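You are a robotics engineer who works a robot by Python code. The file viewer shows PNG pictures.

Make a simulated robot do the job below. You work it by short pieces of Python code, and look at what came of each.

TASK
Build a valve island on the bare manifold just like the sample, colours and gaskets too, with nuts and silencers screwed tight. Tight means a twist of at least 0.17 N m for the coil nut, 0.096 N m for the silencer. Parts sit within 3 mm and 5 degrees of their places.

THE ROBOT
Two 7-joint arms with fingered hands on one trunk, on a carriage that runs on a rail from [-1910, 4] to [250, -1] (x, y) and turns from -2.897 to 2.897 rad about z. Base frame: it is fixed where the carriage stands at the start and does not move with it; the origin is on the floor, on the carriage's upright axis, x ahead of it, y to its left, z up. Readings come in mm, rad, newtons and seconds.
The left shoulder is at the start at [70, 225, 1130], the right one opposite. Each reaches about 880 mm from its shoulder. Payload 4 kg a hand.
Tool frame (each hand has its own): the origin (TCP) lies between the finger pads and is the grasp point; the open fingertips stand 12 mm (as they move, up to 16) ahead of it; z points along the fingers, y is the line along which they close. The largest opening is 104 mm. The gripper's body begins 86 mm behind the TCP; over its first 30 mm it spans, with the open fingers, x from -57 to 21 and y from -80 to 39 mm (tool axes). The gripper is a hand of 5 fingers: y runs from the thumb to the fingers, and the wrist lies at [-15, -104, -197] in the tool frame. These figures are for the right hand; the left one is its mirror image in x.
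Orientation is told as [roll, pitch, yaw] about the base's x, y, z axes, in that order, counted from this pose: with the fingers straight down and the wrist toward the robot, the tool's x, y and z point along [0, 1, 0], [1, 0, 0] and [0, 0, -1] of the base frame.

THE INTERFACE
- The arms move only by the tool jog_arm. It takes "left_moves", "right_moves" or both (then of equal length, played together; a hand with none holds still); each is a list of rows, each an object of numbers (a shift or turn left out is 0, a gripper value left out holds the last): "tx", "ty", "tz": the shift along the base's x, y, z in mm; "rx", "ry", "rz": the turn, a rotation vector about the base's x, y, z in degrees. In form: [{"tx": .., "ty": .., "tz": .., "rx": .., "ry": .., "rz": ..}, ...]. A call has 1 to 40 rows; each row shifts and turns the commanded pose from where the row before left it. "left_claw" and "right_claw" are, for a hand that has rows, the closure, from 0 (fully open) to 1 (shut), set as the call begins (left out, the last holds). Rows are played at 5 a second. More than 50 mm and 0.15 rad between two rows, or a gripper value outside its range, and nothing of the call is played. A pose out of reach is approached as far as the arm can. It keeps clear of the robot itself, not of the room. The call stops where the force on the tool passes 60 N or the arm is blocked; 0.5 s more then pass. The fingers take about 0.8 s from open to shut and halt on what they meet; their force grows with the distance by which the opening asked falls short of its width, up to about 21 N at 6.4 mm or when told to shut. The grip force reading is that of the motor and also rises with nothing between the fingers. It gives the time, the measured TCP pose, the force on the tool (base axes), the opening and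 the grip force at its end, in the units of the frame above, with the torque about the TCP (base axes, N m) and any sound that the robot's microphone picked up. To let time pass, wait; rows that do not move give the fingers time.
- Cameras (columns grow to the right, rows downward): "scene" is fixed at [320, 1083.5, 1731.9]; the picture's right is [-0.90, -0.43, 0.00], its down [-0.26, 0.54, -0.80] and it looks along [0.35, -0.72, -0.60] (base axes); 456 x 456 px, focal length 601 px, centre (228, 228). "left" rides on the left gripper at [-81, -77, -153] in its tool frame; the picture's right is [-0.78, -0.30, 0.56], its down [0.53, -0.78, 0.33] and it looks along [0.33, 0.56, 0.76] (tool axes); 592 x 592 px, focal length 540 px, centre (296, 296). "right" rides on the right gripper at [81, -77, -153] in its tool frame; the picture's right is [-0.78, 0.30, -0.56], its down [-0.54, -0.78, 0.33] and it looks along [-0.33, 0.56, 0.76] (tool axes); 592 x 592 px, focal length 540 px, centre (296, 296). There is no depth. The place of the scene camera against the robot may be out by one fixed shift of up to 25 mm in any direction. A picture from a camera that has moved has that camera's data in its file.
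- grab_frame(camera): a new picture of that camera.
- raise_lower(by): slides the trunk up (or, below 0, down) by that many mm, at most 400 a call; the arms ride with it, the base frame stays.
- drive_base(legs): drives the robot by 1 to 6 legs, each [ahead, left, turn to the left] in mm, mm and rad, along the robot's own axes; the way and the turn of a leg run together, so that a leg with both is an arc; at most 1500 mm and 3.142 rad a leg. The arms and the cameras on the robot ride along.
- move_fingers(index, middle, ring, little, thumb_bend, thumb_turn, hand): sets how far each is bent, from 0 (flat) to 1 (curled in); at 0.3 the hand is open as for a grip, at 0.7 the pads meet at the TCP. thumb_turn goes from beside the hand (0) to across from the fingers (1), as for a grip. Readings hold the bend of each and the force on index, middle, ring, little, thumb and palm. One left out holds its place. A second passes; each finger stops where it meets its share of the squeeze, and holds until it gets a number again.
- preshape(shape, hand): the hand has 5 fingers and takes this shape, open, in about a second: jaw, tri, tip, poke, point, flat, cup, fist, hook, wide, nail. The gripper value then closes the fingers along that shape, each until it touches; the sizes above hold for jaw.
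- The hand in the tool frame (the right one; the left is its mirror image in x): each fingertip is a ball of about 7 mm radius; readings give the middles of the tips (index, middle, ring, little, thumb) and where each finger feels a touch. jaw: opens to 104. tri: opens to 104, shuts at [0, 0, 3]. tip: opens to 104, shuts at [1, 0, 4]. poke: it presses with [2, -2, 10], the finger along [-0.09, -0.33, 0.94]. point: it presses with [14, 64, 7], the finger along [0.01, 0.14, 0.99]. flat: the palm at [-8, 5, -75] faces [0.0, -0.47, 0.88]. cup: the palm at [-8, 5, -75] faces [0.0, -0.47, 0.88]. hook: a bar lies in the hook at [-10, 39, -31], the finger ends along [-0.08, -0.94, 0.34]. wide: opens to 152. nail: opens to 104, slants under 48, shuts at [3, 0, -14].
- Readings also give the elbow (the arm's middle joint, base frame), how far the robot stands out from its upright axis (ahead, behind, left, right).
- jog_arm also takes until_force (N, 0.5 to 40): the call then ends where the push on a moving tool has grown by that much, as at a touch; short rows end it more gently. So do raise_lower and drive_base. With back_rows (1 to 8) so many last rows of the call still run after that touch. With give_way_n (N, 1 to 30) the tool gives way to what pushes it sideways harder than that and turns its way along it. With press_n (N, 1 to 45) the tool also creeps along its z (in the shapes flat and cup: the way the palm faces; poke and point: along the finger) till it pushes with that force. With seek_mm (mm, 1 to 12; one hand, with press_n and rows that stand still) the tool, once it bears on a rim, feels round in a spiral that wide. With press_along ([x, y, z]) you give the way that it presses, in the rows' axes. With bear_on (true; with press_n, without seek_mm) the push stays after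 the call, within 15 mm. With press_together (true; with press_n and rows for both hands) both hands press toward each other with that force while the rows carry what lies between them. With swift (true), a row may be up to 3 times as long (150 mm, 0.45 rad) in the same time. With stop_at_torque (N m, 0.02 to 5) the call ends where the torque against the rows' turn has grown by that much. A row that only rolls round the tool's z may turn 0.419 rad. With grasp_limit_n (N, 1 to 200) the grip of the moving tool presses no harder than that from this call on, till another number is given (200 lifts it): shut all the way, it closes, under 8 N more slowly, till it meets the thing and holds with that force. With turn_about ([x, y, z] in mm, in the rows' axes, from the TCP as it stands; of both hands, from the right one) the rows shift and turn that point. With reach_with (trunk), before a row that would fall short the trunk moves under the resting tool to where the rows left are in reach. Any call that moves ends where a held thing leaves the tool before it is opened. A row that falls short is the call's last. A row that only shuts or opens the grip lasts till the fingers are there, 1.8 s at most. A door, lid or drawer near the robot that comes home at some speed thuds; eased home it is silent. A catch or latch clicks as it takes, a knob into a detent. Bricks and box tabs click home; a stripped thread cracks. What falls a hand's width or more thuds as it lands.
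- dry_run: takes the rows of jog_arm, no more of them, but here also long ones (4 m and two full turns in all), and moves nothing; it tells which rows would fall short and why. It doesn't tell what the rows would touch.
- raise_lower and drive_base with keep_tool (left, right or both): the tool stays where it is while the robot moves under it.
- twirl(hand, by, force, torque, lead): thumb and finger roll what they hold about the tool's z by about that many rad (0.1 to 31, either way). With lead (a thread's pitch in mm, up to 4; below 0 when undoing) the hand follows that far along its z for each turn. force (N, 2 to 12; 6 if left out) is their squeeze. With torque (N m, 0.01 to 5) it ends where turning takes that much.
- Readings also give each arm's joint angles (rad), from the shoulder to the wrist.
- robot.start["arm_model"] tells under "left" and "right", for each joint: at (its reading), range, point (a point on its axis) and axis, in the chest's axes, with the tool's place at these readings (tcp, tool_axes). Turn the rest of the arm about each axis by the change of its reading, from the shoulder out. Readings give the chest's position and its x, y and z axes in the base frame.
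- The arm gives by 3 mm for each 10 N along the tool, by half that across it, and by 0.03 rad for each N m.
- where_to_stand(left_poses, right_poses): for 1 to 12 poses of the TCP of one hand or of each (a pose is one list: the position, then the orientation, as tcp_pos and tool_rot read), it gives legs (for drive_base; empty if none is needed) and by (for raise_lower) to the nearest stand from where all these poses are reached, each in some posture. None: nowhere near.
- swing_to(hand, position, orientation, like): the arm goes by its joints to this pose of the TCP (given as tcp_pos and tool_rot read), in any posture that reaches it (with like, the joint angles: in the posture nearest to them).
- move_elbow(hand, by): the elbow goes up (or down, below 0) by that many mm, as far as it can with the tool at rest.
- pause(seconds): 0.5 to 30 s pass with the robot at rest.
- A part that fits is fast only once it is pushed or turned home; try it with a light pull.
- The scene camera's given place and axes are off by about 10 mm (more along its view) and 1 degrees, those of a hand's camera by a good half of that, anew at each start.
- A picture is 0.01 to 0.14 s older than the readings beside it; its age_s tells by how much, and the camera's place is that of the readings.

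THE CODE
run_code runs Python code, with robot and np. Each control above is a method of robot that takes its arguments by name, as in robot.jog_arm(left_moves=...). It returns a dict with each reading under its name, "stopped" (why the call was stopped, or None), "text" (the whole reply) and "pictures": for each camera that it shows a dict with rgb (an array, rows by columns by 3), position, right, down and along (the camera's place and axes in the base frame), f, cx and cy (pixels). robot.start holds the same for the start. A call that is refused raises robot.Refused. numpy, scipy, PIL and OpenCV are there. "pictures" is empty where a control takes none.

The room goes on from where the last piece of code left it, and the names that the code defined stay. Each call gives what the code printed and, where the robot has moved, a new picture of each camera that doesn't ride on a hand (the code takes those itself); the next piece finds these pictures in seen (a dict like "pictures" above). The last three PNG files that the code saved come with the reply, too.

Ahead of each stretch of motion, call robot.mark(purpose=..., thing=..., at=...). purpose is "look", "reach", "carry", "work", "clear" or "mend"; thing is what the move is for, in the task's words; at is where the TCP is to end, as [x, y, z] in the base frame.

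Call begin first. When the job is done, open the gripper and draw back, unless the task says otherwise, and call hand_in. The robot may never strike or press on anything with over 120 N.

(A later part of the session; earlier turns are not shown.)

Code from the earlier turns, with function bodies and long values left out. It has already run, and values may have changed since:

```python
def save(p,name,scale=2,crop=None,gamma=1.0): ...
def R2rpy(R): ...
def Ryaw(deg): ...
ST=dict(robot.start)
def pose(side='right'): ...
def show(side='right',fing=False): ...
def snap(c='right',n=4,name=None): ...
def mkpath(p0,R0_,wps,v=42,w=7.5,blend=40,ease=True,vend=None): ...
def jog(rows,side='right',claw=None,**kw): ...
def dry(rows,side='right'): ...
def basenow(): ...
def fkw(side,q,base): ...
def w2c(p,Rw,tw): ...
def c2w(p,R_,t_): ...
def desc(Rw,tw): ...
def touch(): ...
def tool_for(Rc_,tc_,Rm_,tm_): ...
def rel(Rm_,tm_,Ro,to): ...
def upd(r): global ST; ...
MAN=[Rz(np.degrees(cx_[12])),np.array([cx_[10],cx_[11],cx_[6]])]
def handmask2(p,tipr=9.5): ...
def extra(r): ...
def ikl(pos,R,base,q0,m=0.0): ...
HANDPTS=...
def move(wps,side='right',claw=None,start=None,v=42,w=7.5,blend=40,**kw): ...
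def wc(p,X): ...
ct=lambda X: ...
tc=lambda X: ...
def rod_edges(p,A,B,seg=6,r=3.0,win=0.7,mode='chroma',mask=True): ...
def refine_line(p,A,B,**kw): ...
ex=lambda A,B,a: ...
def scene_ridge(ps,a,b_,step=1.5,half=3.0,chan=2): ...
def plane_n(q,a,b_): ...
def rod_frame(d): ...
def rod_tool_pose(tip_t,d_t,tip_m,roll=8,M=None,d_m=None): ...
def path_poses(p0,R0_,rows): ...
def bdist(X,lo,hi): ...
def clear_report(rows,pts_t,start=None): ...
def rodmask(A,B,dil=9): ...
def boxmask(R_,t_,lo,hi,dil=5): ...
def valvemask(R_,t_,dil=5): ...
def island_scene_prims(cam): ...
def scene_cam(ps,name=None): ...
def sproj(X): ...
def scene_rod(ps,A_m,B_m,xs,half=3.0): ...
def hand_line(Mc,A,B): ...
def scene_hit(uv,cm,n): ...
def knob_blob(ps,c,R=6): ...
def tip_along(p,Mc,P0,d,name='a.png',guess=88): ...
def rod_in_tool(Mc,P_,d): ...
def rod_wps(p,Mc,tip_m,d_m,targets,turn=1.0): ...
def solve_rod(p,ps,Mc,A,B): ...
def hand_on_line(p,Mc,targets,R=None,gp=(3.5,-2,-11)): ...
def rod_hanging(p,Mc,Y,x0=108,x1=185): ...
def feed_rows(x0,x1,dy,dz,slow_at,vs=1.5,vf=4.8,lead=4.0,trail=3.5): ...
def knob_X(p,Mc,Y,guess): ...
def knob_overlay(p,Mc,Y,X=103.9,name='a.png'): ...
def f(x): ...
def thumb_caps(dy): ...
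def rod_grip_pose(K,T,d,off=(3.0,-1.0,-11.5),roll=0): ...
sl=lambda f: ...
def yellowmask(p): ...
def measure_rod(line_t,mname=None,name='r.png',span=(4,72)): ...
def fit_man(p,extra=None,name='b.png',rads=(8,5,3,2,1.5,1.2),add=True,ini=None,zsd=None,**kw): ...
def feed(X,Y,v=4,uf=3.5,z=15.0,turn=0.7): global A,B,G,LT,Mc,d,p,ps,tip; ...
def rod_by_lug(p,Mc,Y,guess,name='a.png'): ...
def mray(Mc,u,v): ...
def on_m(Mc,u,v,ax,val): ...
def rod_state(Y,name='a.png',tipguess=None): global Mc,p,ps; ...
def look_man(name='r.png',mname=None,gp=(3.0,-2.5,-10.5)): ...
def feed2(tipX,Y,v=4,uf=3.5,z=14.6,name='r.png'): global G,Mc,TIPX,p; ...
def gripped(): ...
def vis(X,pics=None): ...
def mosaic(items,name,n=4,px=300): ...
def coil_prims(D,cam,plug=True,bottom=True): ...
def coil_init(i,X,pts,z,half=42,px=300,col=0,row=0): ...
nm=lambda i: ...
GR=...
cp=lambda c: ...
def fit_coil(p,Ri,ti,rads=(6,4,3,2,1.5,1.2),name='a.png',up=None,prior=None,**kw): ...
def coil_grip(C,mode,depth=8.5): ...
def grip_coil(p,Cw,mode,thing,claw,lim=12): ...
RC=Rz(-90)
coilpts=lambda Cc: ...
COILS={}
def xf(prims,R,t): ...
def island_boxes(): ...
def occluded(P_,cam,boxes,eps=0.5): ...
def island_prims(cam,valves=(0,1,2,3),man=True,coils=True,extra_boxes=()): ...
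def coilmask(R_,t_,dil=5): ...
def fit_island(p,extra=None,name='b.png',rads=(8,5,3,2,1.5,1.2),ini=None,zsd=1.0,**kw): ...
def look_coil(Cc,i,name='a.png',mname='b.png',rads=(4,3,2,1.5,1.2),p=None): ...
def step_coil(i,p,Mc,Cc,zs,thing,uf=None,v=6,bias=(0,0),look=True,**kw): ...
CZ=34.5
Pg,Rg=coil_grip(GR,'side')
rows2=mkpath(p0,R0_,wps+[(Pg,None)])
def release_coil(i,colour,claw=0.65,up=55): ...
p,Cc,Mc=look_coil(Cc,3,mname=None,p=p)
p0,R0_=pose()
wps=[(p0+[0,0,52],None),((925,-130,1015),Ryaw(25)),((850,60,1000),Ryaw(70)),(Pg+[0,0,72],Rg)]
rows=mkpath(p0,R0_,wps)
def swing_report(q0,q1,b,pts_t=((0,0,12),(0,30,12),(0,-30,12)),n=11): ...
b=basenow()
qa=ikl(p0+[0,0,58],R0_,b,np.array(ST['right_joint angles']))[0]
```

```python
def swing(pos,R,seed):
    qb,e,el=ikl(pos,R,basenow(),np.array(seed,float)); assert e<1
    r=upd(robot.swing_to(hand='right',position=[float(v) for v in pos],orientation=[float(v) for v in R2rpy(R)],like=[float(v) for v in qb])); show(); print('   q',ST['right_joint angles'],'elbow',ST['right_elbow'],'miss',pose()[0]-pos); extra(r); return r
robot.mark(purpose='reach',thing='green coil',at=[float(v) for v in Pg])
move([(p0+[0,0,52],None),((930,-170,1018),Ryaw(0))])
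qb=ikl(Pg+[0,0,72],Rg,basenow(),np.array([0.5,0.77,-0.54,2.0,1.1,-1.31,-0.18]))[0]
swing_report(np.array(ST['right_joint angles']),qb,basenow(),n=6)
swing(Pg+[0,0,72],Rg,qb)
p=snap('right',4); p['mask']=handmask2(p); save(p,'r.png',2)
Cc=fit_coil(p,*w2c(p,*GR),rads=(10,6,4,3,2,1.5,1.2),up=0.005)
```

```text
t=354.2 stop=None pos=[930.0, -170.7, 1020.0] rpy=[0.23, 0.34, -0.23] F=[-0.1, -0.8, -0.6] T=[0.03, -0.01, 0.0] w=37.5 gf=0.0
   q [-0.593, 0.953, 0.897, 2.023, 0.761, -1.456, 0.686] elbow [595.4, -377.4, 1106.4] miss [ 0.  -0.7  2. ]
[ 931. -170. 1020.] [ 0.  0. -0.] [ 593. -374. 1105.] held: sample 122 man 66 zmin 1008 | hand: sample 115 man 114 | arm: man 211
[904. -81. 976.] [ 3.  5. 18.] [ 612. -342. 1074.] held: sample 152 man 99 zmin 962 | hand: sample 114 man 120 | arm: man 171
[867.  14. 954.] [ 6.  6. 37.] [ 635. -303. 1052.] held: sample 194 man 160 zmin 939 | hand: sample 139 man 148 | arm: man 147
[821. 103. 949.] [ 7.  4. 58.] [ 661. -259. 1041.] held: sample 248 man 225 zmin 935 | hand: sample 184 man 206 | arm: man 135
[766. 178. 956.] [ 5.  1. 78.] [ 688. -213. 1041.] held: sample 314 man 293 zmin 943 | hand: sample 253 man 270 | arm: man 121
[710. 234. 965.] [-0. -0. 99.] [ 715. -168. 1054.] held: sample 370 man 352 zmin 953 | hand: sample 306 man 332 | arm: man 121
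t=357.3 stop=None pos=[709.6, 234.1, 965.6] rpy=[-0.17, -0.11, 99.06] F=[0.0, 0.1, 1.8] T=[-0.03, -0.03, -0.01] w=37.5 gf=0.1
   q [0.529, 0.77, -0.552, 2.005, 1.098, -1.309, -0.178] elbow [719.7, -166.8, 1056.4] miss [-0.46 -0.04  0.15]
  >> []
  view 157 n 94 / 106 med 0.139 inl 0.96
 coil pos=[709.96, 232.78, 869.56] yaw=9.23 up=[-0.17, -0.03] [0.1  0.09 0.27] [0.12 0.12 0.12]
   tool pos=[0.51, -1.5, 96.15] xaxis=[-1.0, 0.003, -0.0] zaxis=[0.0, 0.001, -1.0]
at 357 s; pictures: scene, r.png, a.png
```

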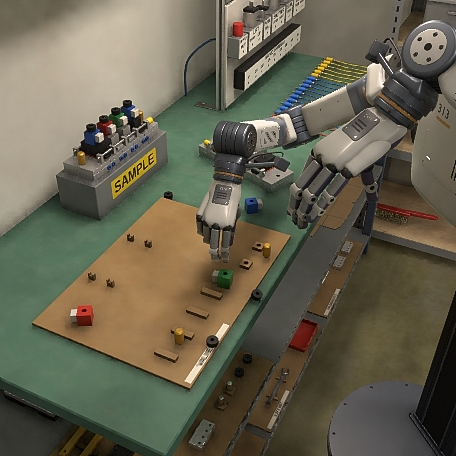

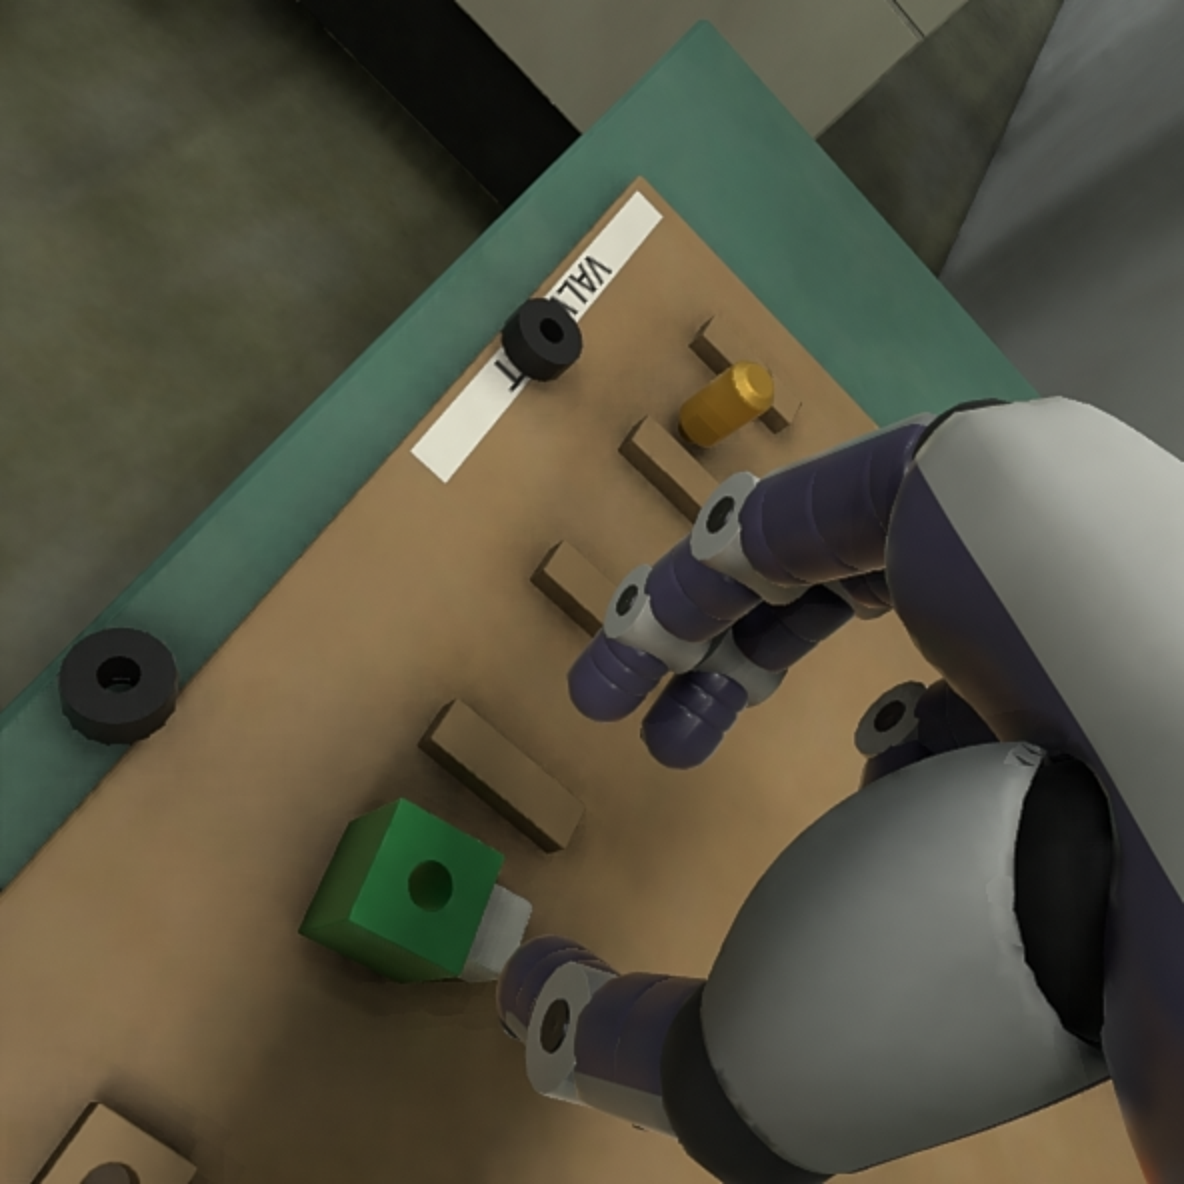

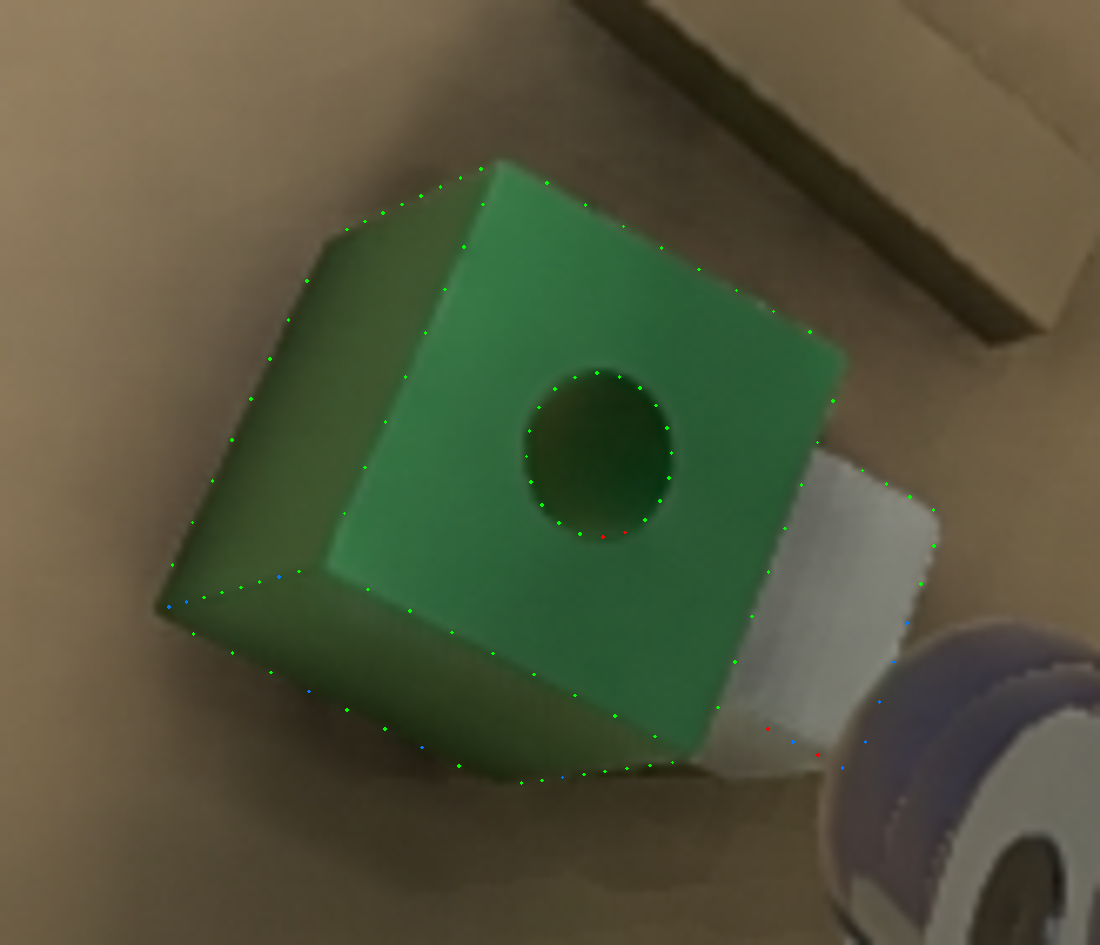

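```python
GR=c2w(p,*Cc)
p,Cc=grip_coil(p,GR,'side','green coil',0.58,lim=12); save(p,'r.png',2); assert gripped()
pt,Rt=tool_for(*Cc,RC,(25,0,86)); print(pt,np.degrees(R2rpy(Rt)))
b=basenow(); p0,R0_=pose()
qa=ikl(p0+[20,-10,115],R0_,b,np.array(ST['right_joint angles']))[0]
for seed in ([-0.5,0.8,0.9,2.0,0.5,-1.5,0.8],[-0.3,0.55,0.9,2.0,0.3,-1.6,0.6]):
    qb,e,el=ikl(pt+[0,0,0],Rt,b,np.array(seed)); print(qb.round(2),e,el.round()); swing_report(qa,qb,b,coilpts(Cc))
```

```text
t=358.6 stop=None pos=[709.3, 234.6, 892.9] rpy=[-0.11, -0.11, 99.06] F=[-0.6, -0.2, 0.2] T=[-0.02, -0.03, 0.01] w=42.9 gf=0.0
   q [0.415, 0.747, -0.597, 1.913, 1.023, -1.157, -0.269] elbow [693.7, -180.3, 1039.0] miss [-0.22  1.39 -1.01]
t=358.6 stop=None pos=[709.3, 234.6, 892.9] rpy=[-0.11, -0.11, 99.06] F=[-0.6, -0.2, 0.2] T=[-0.02, -0.03, 0.01] w=42.9 gf=0.0
  tips=[[8.4, 28.3, 4.6], [-8.8, 29.2, 4.7], [-24.8, -7.4, -55.8], [-35.5, -8.5, -61.6], [0.3, -30.2, 3.3]] ff=[0.1, 0.0, 0.0, 0.0, 0.1, 0.0] bend=[0.53, 0.54, 0.95, 0.96, 0.55, 1.0] q=[0.415, 0.747, -0.597, 1.913, 1.023, -1.157, -0.269] elbow=[693.7, -180.3, 1039.0]
  touch None
t=360.6 stop=None pos=[709.3, 234.5, 893.1] rpy=[-0.11, -0.11, 99.06] F=[0.0, 0.3, 1.0] T=[-0.03, 0.03, -0.02] w=22.6 gf=12.3
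  tips=[[9.6, 16.9, 3.9], [-7.2, 19.1, 2.4], [-25.2, -7.1, -61.0], [-36.2, -7.1, -66.6], [-0.8, -20.0, 3.3]] ff=[6.9, 4.4, 0.1, 0.0, 11.1, 0.1] bend=[0.62, 0.61, 0.99, 1.0, 0.61, 1.0] q=[0.415, 0.747, -0.595, 1.913, 1.023, -1.157, -0.269] elbow=[693.7, -180.3, 1039.0]
  touch [[8.8, 12.5, 4.6], [-8.0, 14.5, 3.1], None, None, [0.3, -15.2, 2.8]]
  view 158 n 69 / 106 med 0.171 inl 0.9
 coil pos=[709.02, 233.4, 869.39] yaw=12.33 up=[-0.12, -0.04] [0.1  0.11 0.2 ] [0.16 0.11 0.11]
   tool pos=[-0.41, -1.52, 24.44] xaxis=[-0.998, 0.058, -0.002] zaxis=[0.002, 0.0, -1.0]
[ 902.95 -242.97 1001.53] [  0.1   -0.02 -23.3 ]
[-0.54  0.76  0.97  2.08  0.51 -1.65  0.84] 0.0 [ 552. -360. 1058.]
[ 729.  225. 1008.] [-0. -0. 99.] [ 732. -169. 1077.] held: sample 328 man 357 zmin 984 | hand: sample 290 man 341 | arm: man 128
[ 753.  205. 1003.] [ 2. -0. 88.] [ 717. -185. 1062.] held: sample 303 man 337 zmin 978 | hand: sample 275 man 323 | arm: man 122
[779. 179. 997.] [ 5.  0. 77.] [ 701. -202. 1050.] held: sample 276 man 309 zmin 970 | hand: sample 240 man 292 | arm: man 119
[805. 146. 989.] [ 7.  2. 65.] [ 684. -221. 1040.] held: sample 248 man 275 zmin 961 | hand: sample 203 man 260 | arm: man 123
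[829. 107. 981.] [ 8.  3. 53.] [ 666. -240. 1033.] held: sample 224 man 238 zmin 952 | hand: sample 175 man 226 | arm: man 126
[852.  60. 974.] [ 8.  5. 41.] [ 647. -260. 1029.] held: sample 203 man 198 zmin 945 | hand: sample 153 man 188 | arm: man 136
[871.   8. 969.] [ 7.  6. 28.] [ 628. -280. 1028.] held: sample 186 man 152 zmin 940 | hand: sample 138 man 152 | arm: man 143
[887. -50. 968.] [ 6.  7. 15.] [ 609. -301. 1031.] held: sample 175 man 102 zmin 939 | hand: sample 131 man 123 | arm: man 150
[ 897. -112.  972.] [4. 6. 2.] [ 589. -321. 1036.] held: sample 170 man 50 zmin 945 | hand: sample 132 man 89 | arm: man 161
[ 903. -177.  983.] [  2.   4. -11.] [ 570. -341. 1045.] held: sample 166 man 17 zmin 957 | hand: sample 127 man 69 | arm: man 176
[ 903. -243. 1002.] [  0.  -0. -23.] [ 552. -360. 1058.] held: sample 178 man 8 zmin 977 | hand: sample 153 man 97 | arm: man 197
[-0.29  0.62  0.96  2.08  0.34 -1.76  0.6 ] 0.0 [ 560. -301. 1005.]
[ 729.  225. 1008.] [-0. -0. 99.] [ 732. -169. 1077.] held: sample 328 man 357 zmin 984 | hand: sample 290 man 341 | arm: man 128
[ 758.  211. 1013.] [ 0. -1. 89.] [ 719. -178. 1062.] held: sample 299 man 345 zmin 988 | hand: sample 274 man 331 | arm: man 122
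[ 788.  191. 1014.] [ 1. -2. 79.] [ 706. -188. 1049.] held: sample 269 man 326 zmin 989 | hand: sample 239 man 313 | arm: man 119
[ 818.  162. 1014.] [ 2. -2. 68.] [ 691. -199. 1037.] held: sample 235 man 300 zmin 988 | hand: sample 196 man 288 | arm: man 119
[ 847.  125. 1011.] [ 3. -1. 56.] [ 675. -211. 1027.] held: sample 206 man 269 zmin 985 | hand: sample 164 man 258 | arm: man 116
[ 873.   80. 1007.] [ 4. -1. 44.] [ 658. -225. 1018.] held: sample 181 man 231 zmin 981 | hand: sample 137 man 223 | arm: man 117
[ 894.   27. 1002.] [ 4.  0. 31.] [ 640. -239. 1011.] held: sample 163 man 185 zmin 976 | hand: sample 120 man 187 | arm: man 124
[909. -34. 997.] [ 4.  1. 18.] [ 621. -254. 1006.] held: sample 152 man 133 zmin 971 | hand: sample 112 man 154 | arm: man 133
[ 916. -100.  995.] [3. 2. 5.] [ 601. -269. 1003.] held: sample 151 man 78 zmin 969 | hand: sample 116 man 122 | arm: man 145
[ 914. -170.  996.] [ 2.  1. -9.] [ 581. -285. 1003.] held: sample 155 man 28 zmin 970 | hand: sample 121 man 85 | arm: man 156
[ 903. -243. 1002.] [  0.  -0. -23.] [ 560. -301. 1005.] held: sample 178 man 8 zmin 977 | hand: sample 153 man 97 | arm: man 171
at 361 s; pictures: scene, a.png, r.png
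```

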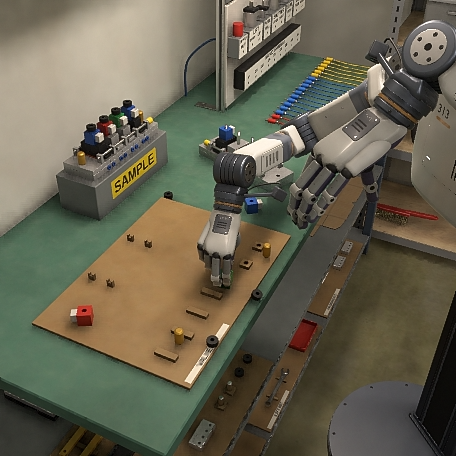

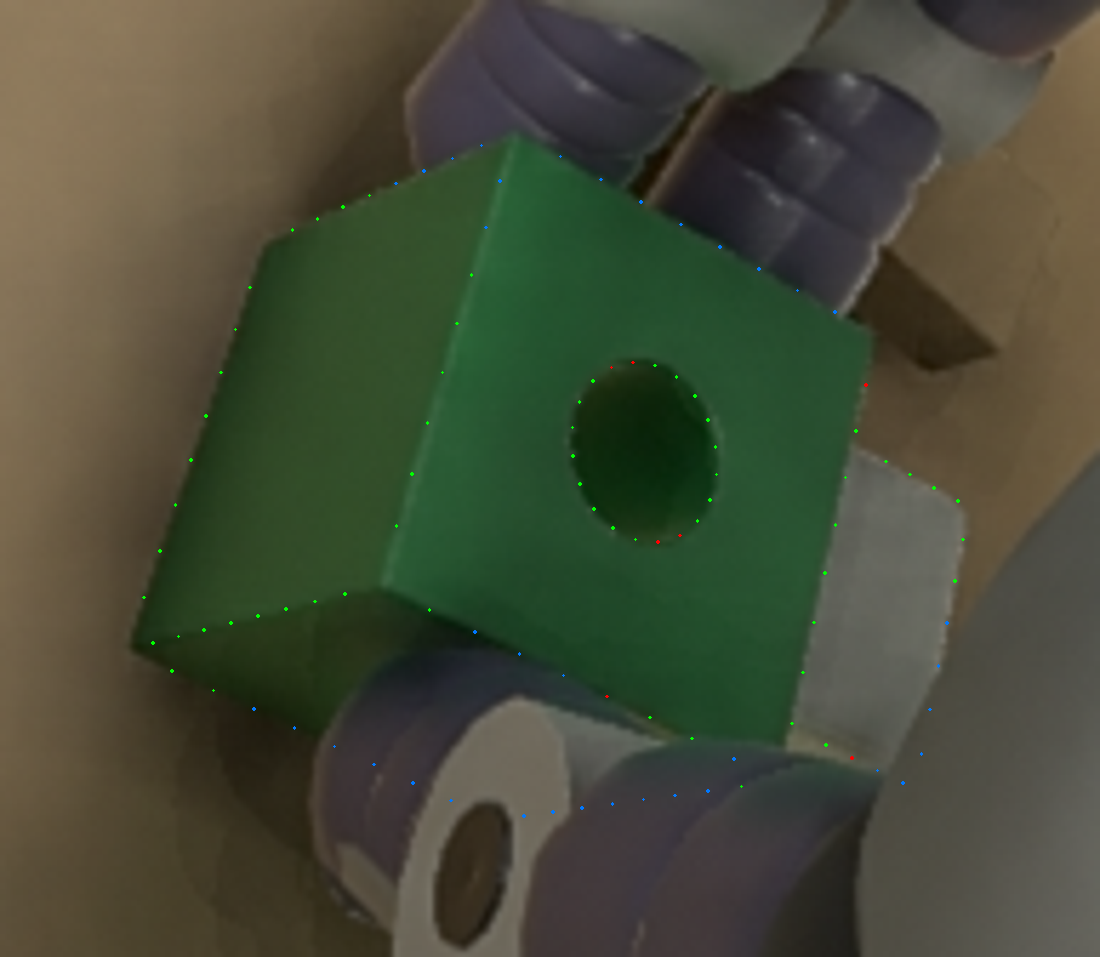

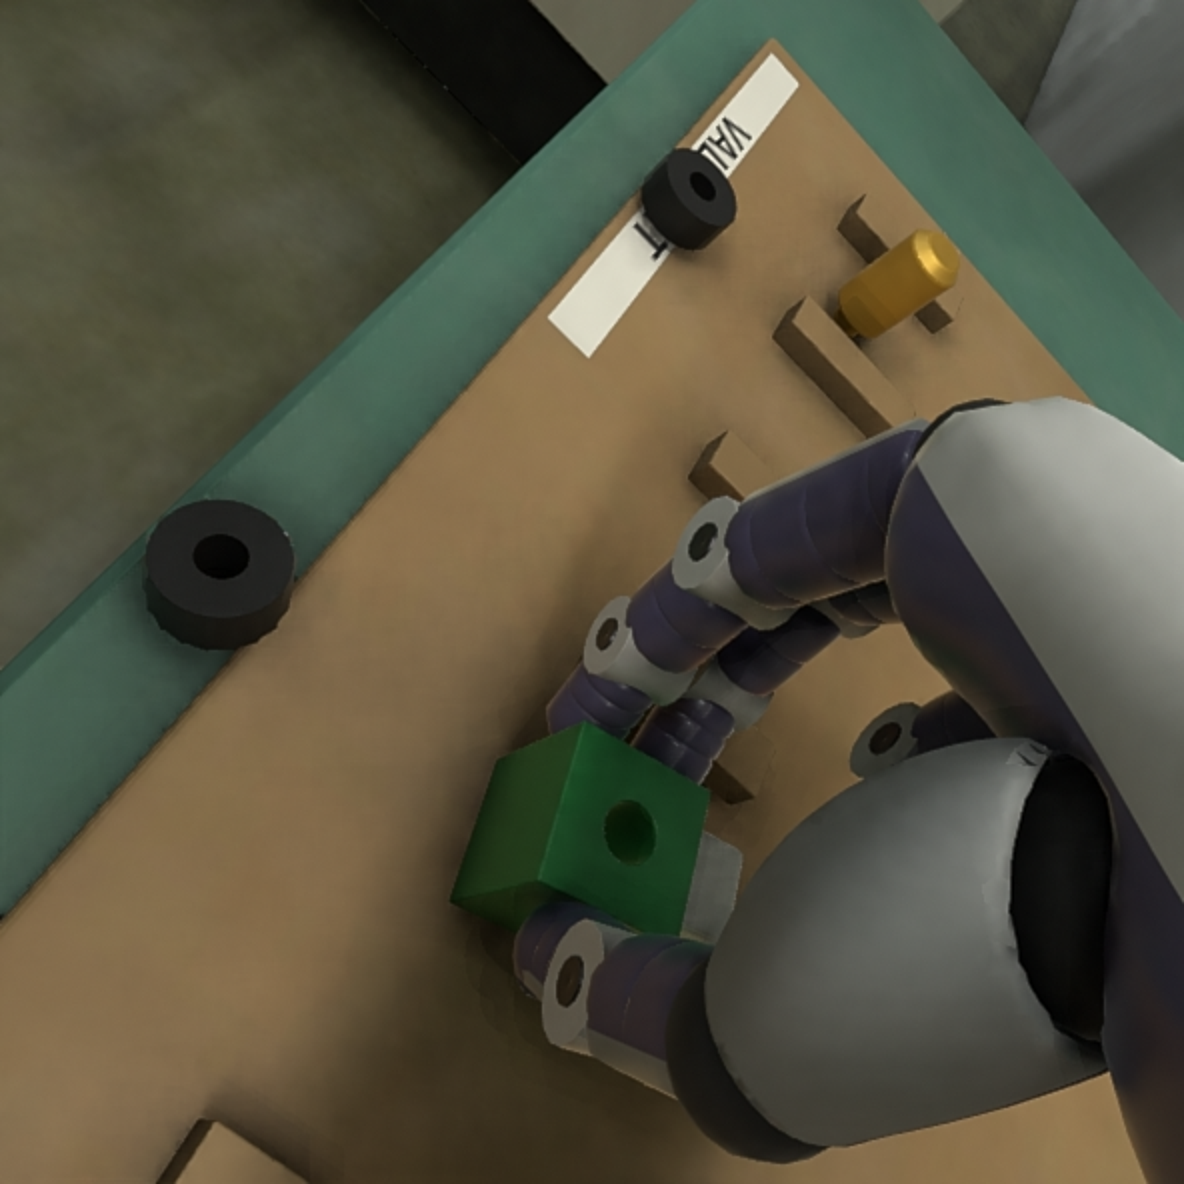

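```python
pt,Rt=tool_for(*Cc,RC,(25,0,88))
robot.mark(purpose='carry',thing='green coil',at=[float(v) for v in pt])
move([(p0+[0,0,30],None),(p0+[20,-10,122],None)]); touch(); assert gripped()
qb=ikl(pt,Rt,basenow(),np.array([-0.3,0.55,0.9,2.0,0.3,-1.6,0.6]))[0]
swing_report(np.array(ST['right_joint angles']),qb,basenow(),coilpts(Cc))
```

```text
t=362.0 stop=None pos=[727.9, 221.7, 1015.9] rpy=[-0.11, -0.11, 99.06] F=[1.2, 0.2, -1.0] T=[0.0, 0.02, -0.01] w=23.4 gf=12.7
   q [0.618, 0.822, -0.497, 2.016, 1.215, -1.391, -0.171] elbow [734.2, -169.0, 1080.4] miss [-1.4 -2.8  0.8]
  touch [[9.1, 13.3, 4.1], [-8.8, 13.8, 2.9], None, None, [0.1, -14.8, 3.0]]
[ 730.  223. 1016.] [-0. -0. 99.] [ 734. -169. 1080.] held: sample 326 man 357 zmin 992 | hand: sample 291 man 344 | arm: man 130
[ 759.  210. 1020.] [ 0. -1. 89.] [ 721. -177. 1065.] held: sample 298 man 345 zmin 995 | hand: sample 275 man 334 | arm: man 123
[ 788.  189. 1022.] [ 1. -2. 79.] [ 708. -187. 1052.] held: sample 268 man 326 zmin 996 | hand: sample 238 man 316 | arm: man 119
[ 818.  161. 1020.] [ 2. -2. 68.] [ 693. -198. 1039.] held: sample 235 man 301 zmin 995 | hand: sample 196 man 292 | arm: man 119
[ 847.  124. 1017.] [ 3. -1. 56.] [ 677. -211. 1028.] held: sample 206 man 270 zmin 991 | hand: sample 164 man 260 | arm: man 117
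[ 873.   79. 1012.] [ 4. -1. 44.] [ 660. -224. 1019.] held: sample 181 man 232 zmin 986 | hand: sample 137 man 225 | arm: man 117
[ 894.   26. 1006.] [ 4.  0. 31.] [ 642. -239. 1012.] held: sample 163 man 186 zmin 980 | hand: sample 120 man 189 | arm: man 124
[ 909.  -34. 1001.] [ 4.  1. 18.] [ 623. -254. 1007.] held: sample 152 man 134 zmin 975 | hand: sample 112 man 156 | arm: man 133
[ 916. -100.  998.] [3. 2. 5.] [ 603. -269. 1004.] held: sample 151 man 80 zmin 972 | hand: sample 116 man 124 | arm: man 145
[ 914. -170.  998.] [ 2.  1. -9.] [ 582. -285. 1004.] held: sample 155 man 28 zmin 973 | hand: sample 121 man 87 | arm: man 156
[ 903. -243. 1004.] [  0.  -0. -23.] [ 561. -302. 1006.] held: sample 178 man 10 zmin 979 | hand: sample 153 man 99 | arm: man 172
at 362 s; pictures: scene
```

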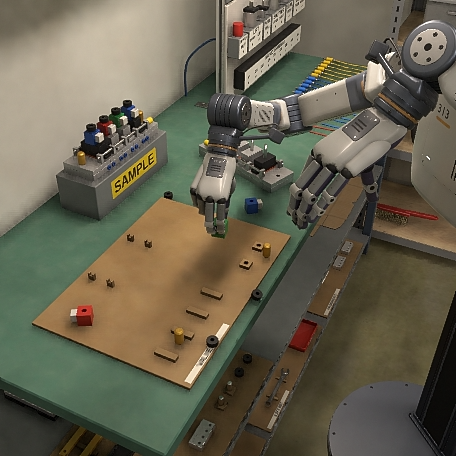

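```python
swing(pt,Rt,qb); touch(); assert gripped()
p,Cc,Mc=look_coil(Cc,2)
```

```text
t=365.2 stop=None pos=[903.7, -243.0, 1004.3] rpy=[0.34, -0.17, -23.26] F=[-0.3, -0.3, -1.3] T=[0.01, 0.02, 0.01] w=23.4 gf=12.1
   q [-0.443, 0.714, 0.96, 2.08, 0.456, -1.698, 0.754] elbow [552.9, -340.6, 1033.7] miss [ 0.75 -0.03  0.77]
  >> []
  touch [[9.0, 13.3, 4.6], [-8.3, 14.0, 3.5], None, None, [0.7, -14.0, 2.8]]
  view 159 n 70 / 106 med 0.186 inl 0.9
 coil pos=[902.63, -242.86, 980.0] yaw=-111.18 up=[-0.42, -0.19] [0.11 0.11 0.2 ] [0.16 0.11 0.14]
   tool pos=[-0.01, -1.3, 24.38] xaxis=[-0.999, 0.037, -0.001] zaxis=[0.001, -0.003, -1.0]
  view 159 n 139 / 159 med 0.119 inl 0.91
 island pos=[877.97, -233.82, 891.19] yaw=-20.03 up=[0.03, -0.04] [0.05 0.05 0.18] [0.1  0.05 0.03]
  view 159 n 86 / 110 med 0.17 inl 0.86
 island pos=[878.27, -234.03, 891.41] yaw=-20.14 up=[0.28, 0.0] [0.11 0.13 0.23] [0.17 0.14 0.09]
coil vs manifold pos=[26.2, -0.0, 88.83] yaw=-91.14 up=[-0.37, -0.29]
coil vs valve    pos=[25.51, -0.05, 88.71] yaw=-91.03 up=[-0.59, -0.42]
at 365 s; pictures: scene, a.png, b.png, c.png
```

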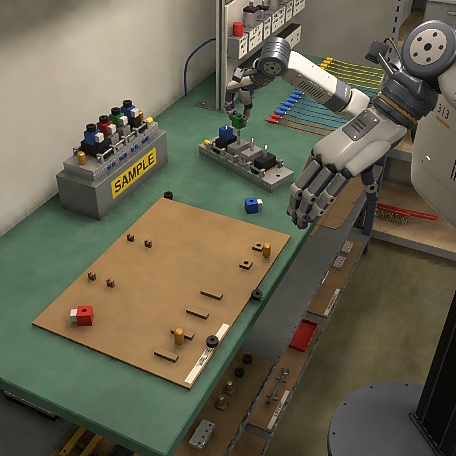

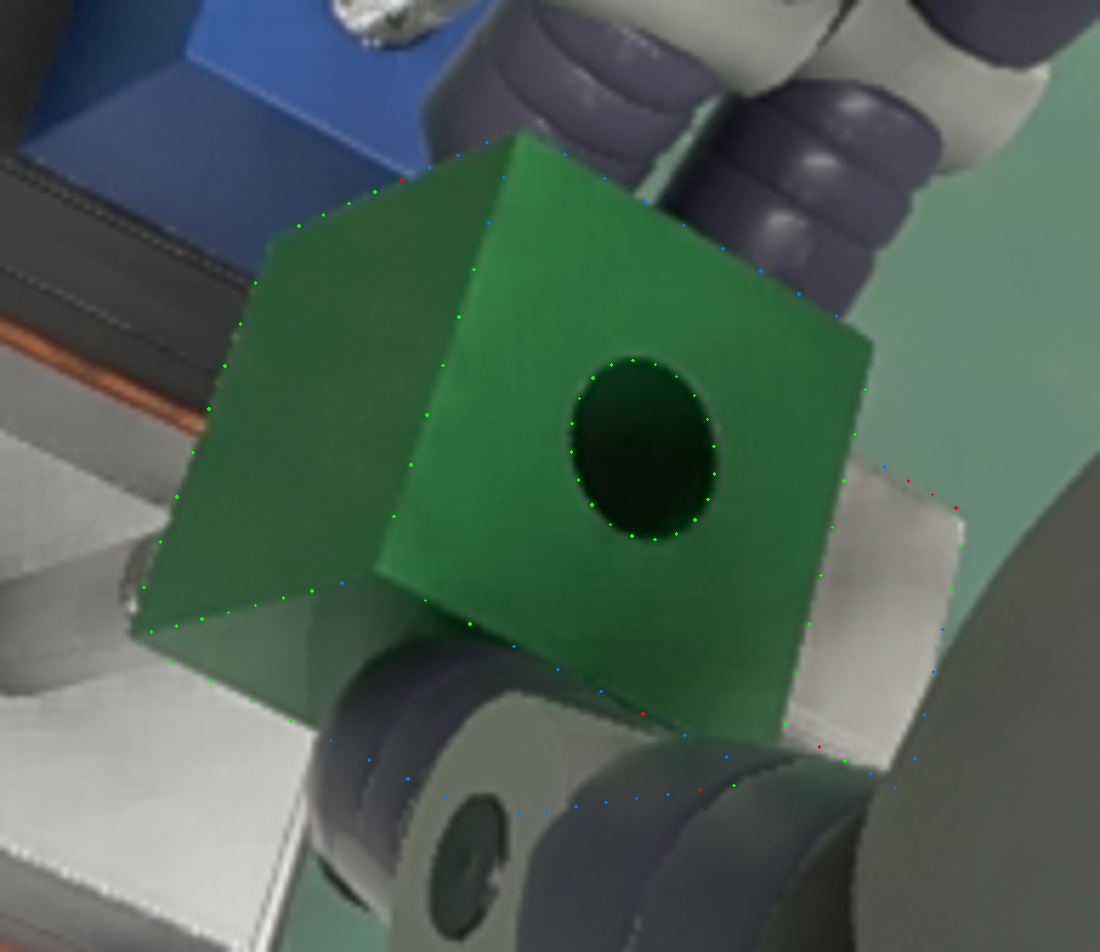

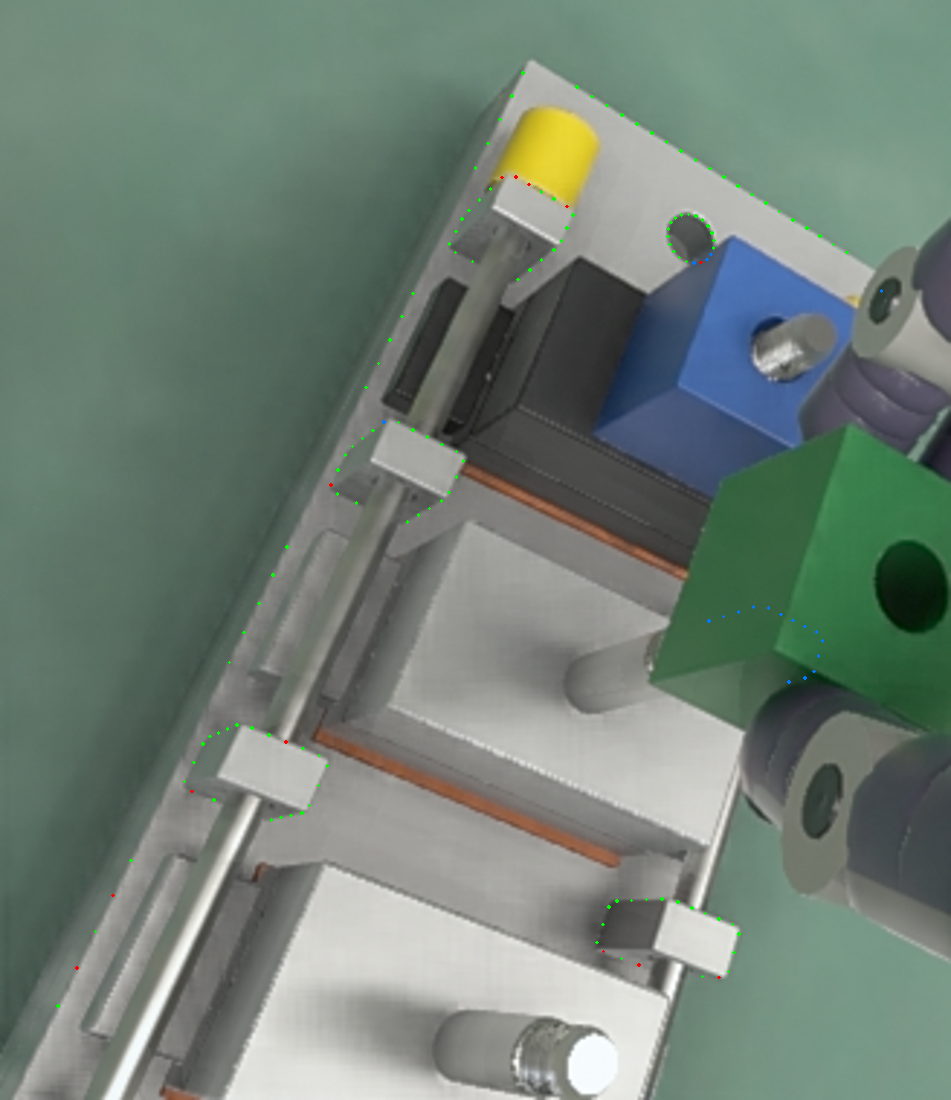

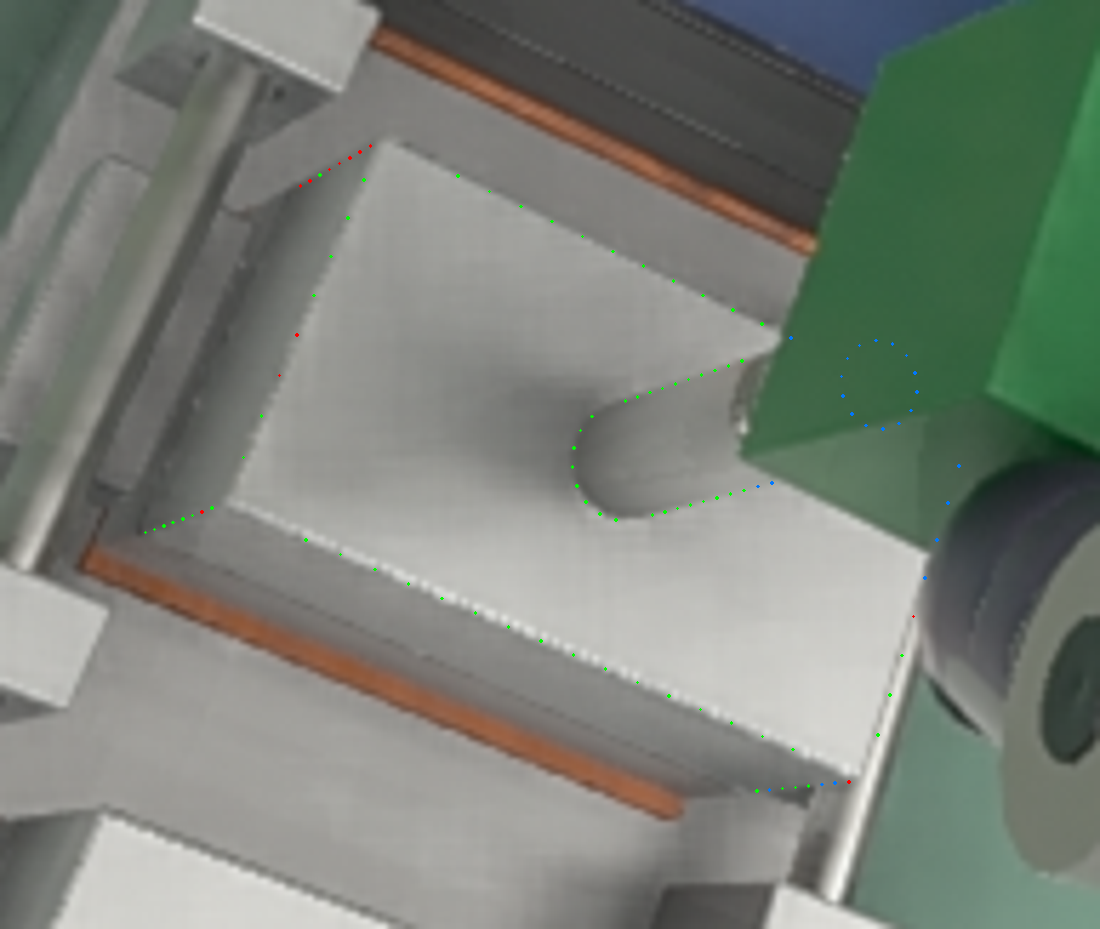

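```python
p,Cc,Mc=step_coil(2,p,Mc,Cc,[79,66,32.5],'green coil',uf=6,v=5,bias=(0.2,0))
```

```text
t=368.2 stop=stopped in row 12 (right hand): the force on the tool changed by as much as was asked; the commanded pose now lies on the row's line, as far along as the tool got pos=[904.2, -242.6, 954.8] rpy=[-0.29, 0.29, -22.23] F=[-0.9, 0.8, -0.7] T=[-0.02, 0.01, -0.03] w=19.9 gf=12.5
   q [-0.457, 0.642, 0.887, 2.032, 0.394, -1.576, 0.738] elbow [530.3, -336.0, 1023.6] miss [1.01 0.52 6.7 ]
  >> ["stopped in row 12 (right hand): the force on the tool changed by as much as was asked; the commanded pose now lies on the row's line, as far along as the tool got"]
  touch [[8.9, 14.3, 3.8], [-8.0, 13.6, 5.7], None, None, [-0.6, -13.6, 2.3]]
  view 160 n 59 / 106 med 0.19 inl 0.81
 coil pos=[902.21, -242.79, 930.33] yaw=-110.54 up=[1.99, -0.1] [0.11 0.1  0.21] [0.19 0.11 0.14]
   tool pos=[-0.31, -1.85, 25.24] xaxis=[-1.0, 0.029, -0.006] zaxis=[0.007, 0.027, -1.0]
  view 160 n 124 / 155 med 0.165 inl 0.87
 island pos=[878.09, -233.85, 891.49] yaw=-20.02 up=[0.12, -0.25] [0.05 0.05 0.16] [0.09 0.05 0.02]
  view 160 n 35 / 110 med 0.184 inl 0.77
 island pos=[879.07, -235.35, 891.04] yaw=-18.59 up=[0.0, 0.01] [0.16 0.15 0.27] [0.18 0.2  0.14]
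coil vs manifold pos=[25.58, -0.01, 38.93] yaw=-90.52 up=[1.7, 0.77]
coil vs valve    pos=[24.3, 0.32, 39.28] yaw=-91.95 up=[1.92, 0.53]
at 368 s; pictures: scene, a.png, b.png, c.png
```

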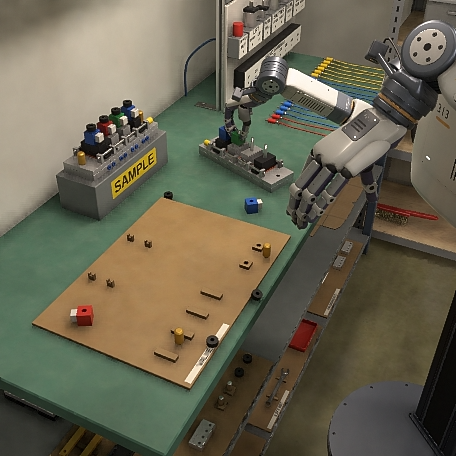

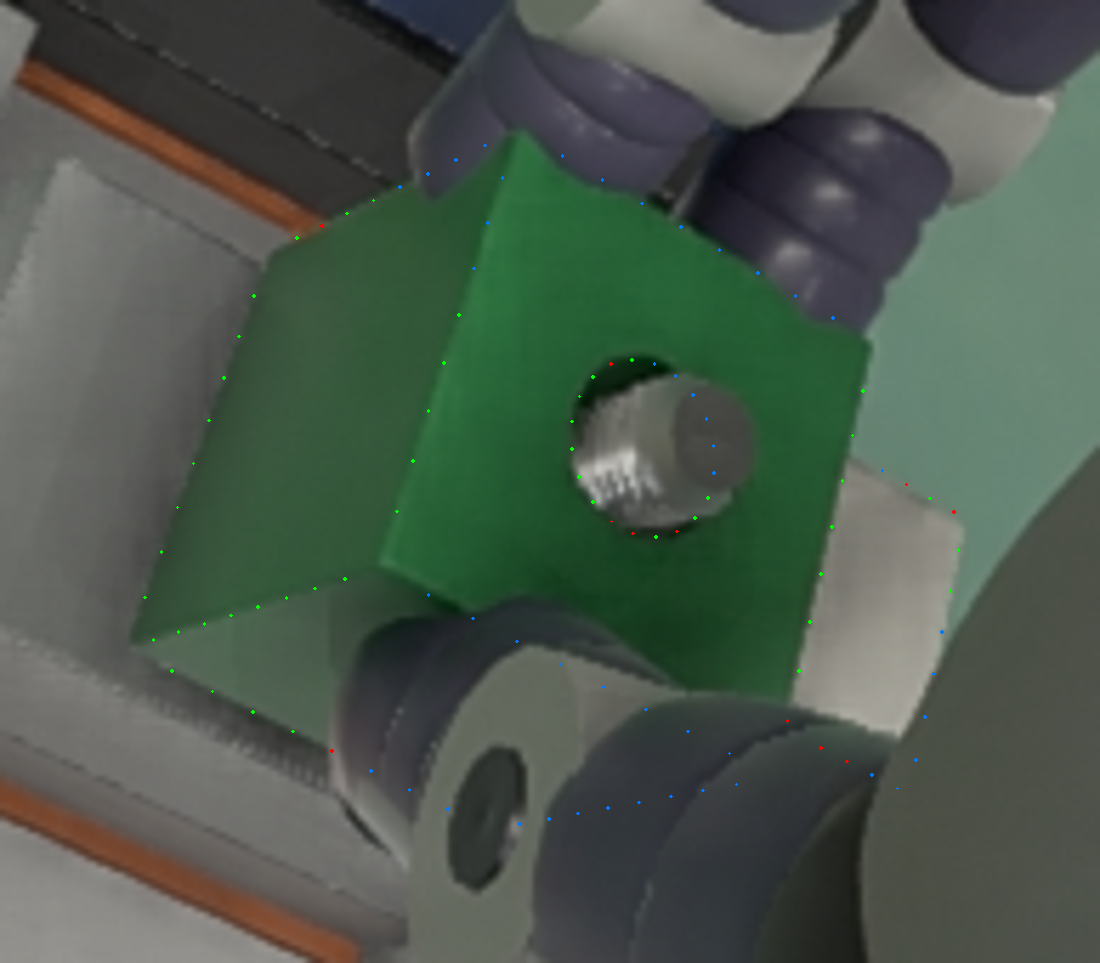

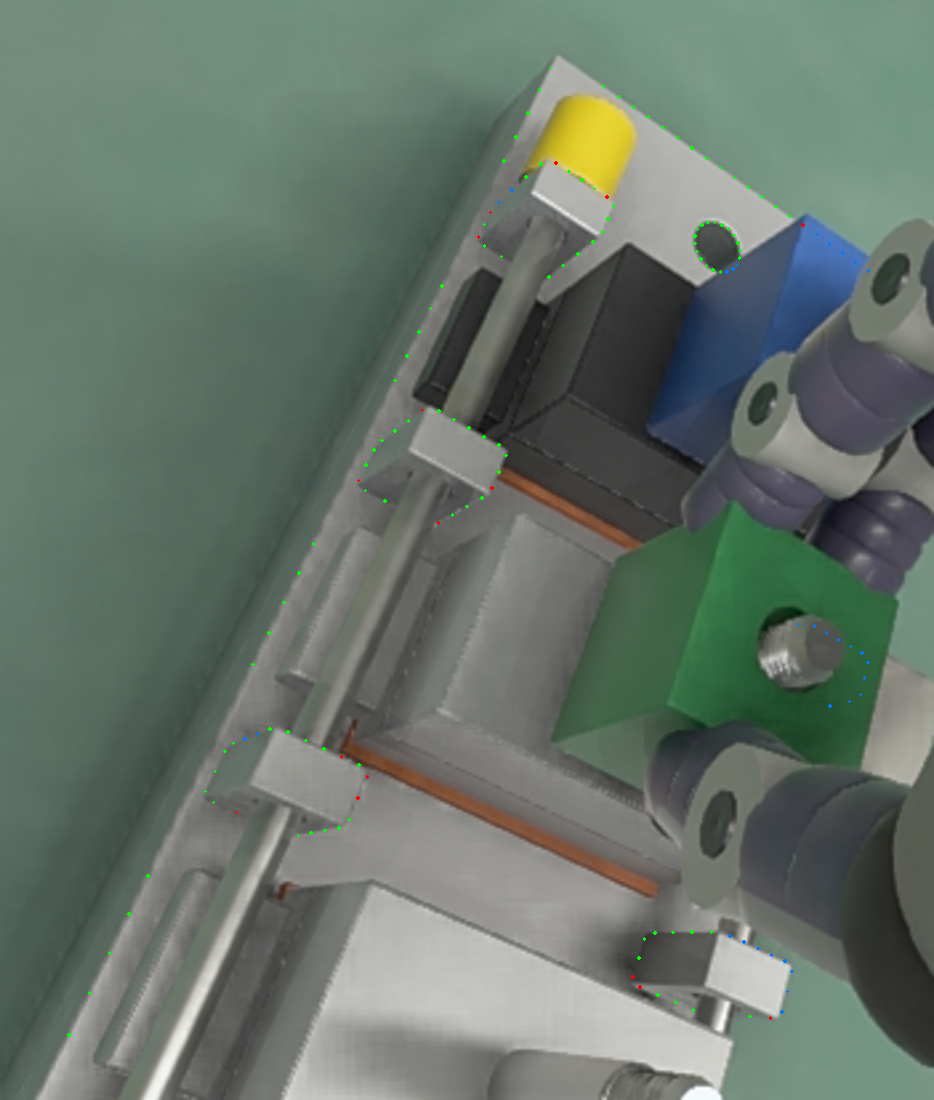

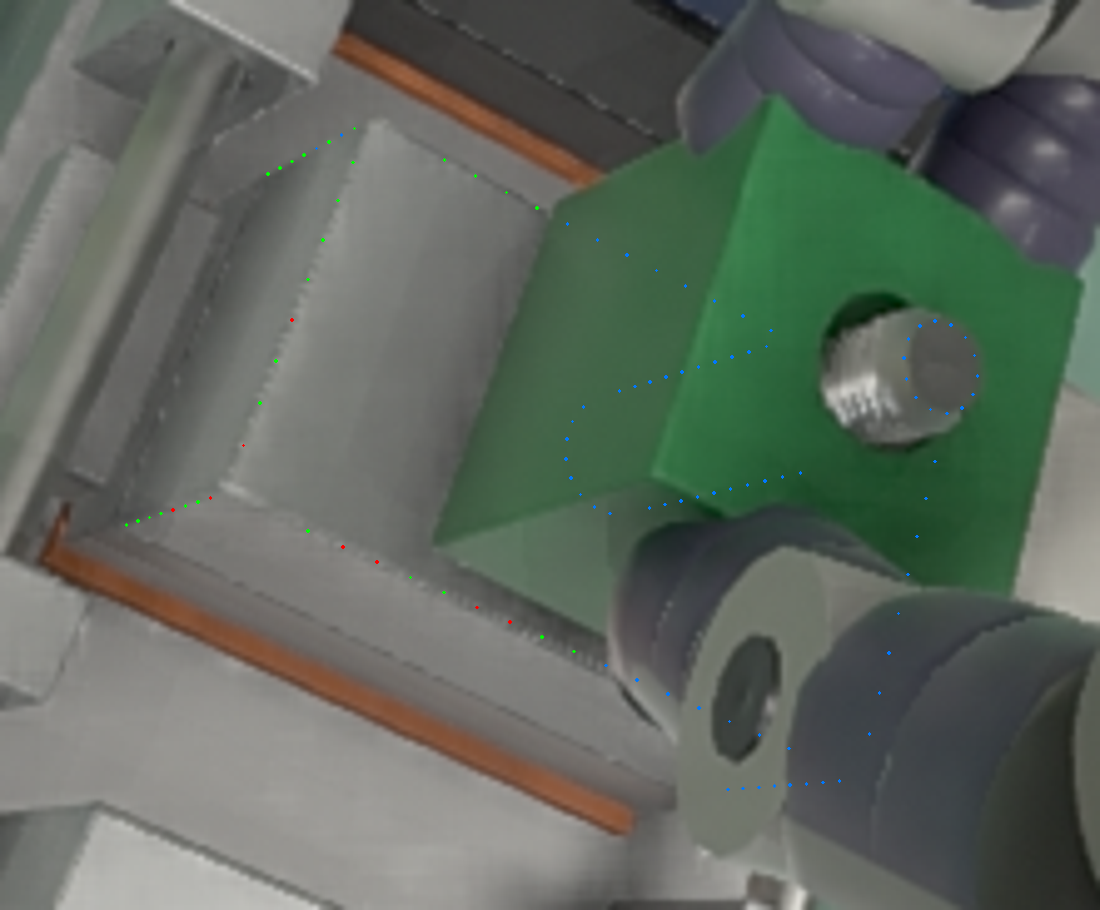

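```python
show(fing=True); save(p,'r.png',2)
Mm=fit_island(p,coilmask(*Cc),name=None,valves=(),coils=False,zsd=0.7)
q=dict(p); q['mask']=p['mask']|coilmask(*Cc)
Bc=fit_coil(q,Mm[0]@RC,Mm[0]@[75,0,CZ]+Mm[1],name='a.png',up=0.01,plug=False); print(desc(*rel(*Mm,*Bc)))
```

```text
t=368.2 stop=stopped in row 12 (right hand): the force on the tool changed by as much as was asked; the commanded pose now lies on the row's line, as far along as the tool got pos=[904.2, -242.6, 954.8] rpy=[-0.29, 0.29, -22.23] F=[-0.9, 0.8, -0.7] T=[-0.02, 0.01, -0.03] w=19.9 gf=12.5
  tips=[[8.9, 14.8, 4.0], [-9.3, 15.9, 3.1], [-25.0, -4.5, -65.2], [-36.4, -6.8, -70.0], [0.7, -17.6, 2.1]] ff=[5.8, 4.4, 0.1, 0.0, 10.0, 0.0] bend=[0.63, 0.64, 1.0, 1.0, 0.62, 1.0] q=[-0.457, 0.642, 0.887, 2.032, 0.394, -1.576, 0.738] elbow=[530.3, -336.0, 1023.6]
  view 160 n 124 / 155 med 0.165 inl 0.87
 island pos=[878.09, -233.85, 891.49] yaw=-20.02 up=[0.12, -0.25] [0.05 0.05 0.16] [0.09 0.05 0.02]
  view 160 n 44 / 92 med 0.127 inl 0.89
 coil pos=[949.27, -258.72, 926.09] yaw=-109.65 up=[0.34, -0.11] [0.17 0.3  0.42] [0.33 0.15 0.18]
   tool pos=[2.76, 47.76, 29.2] xaxis=[-0.999, 0.045, 0.004] zaxis=[-0.004, 0.001, -1.0]
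pos=[75.27, 1.12, 34.87] yaw=-89.62 up=[0.15, 0.2]
at 368 s; pictures: r.png, a.png
```

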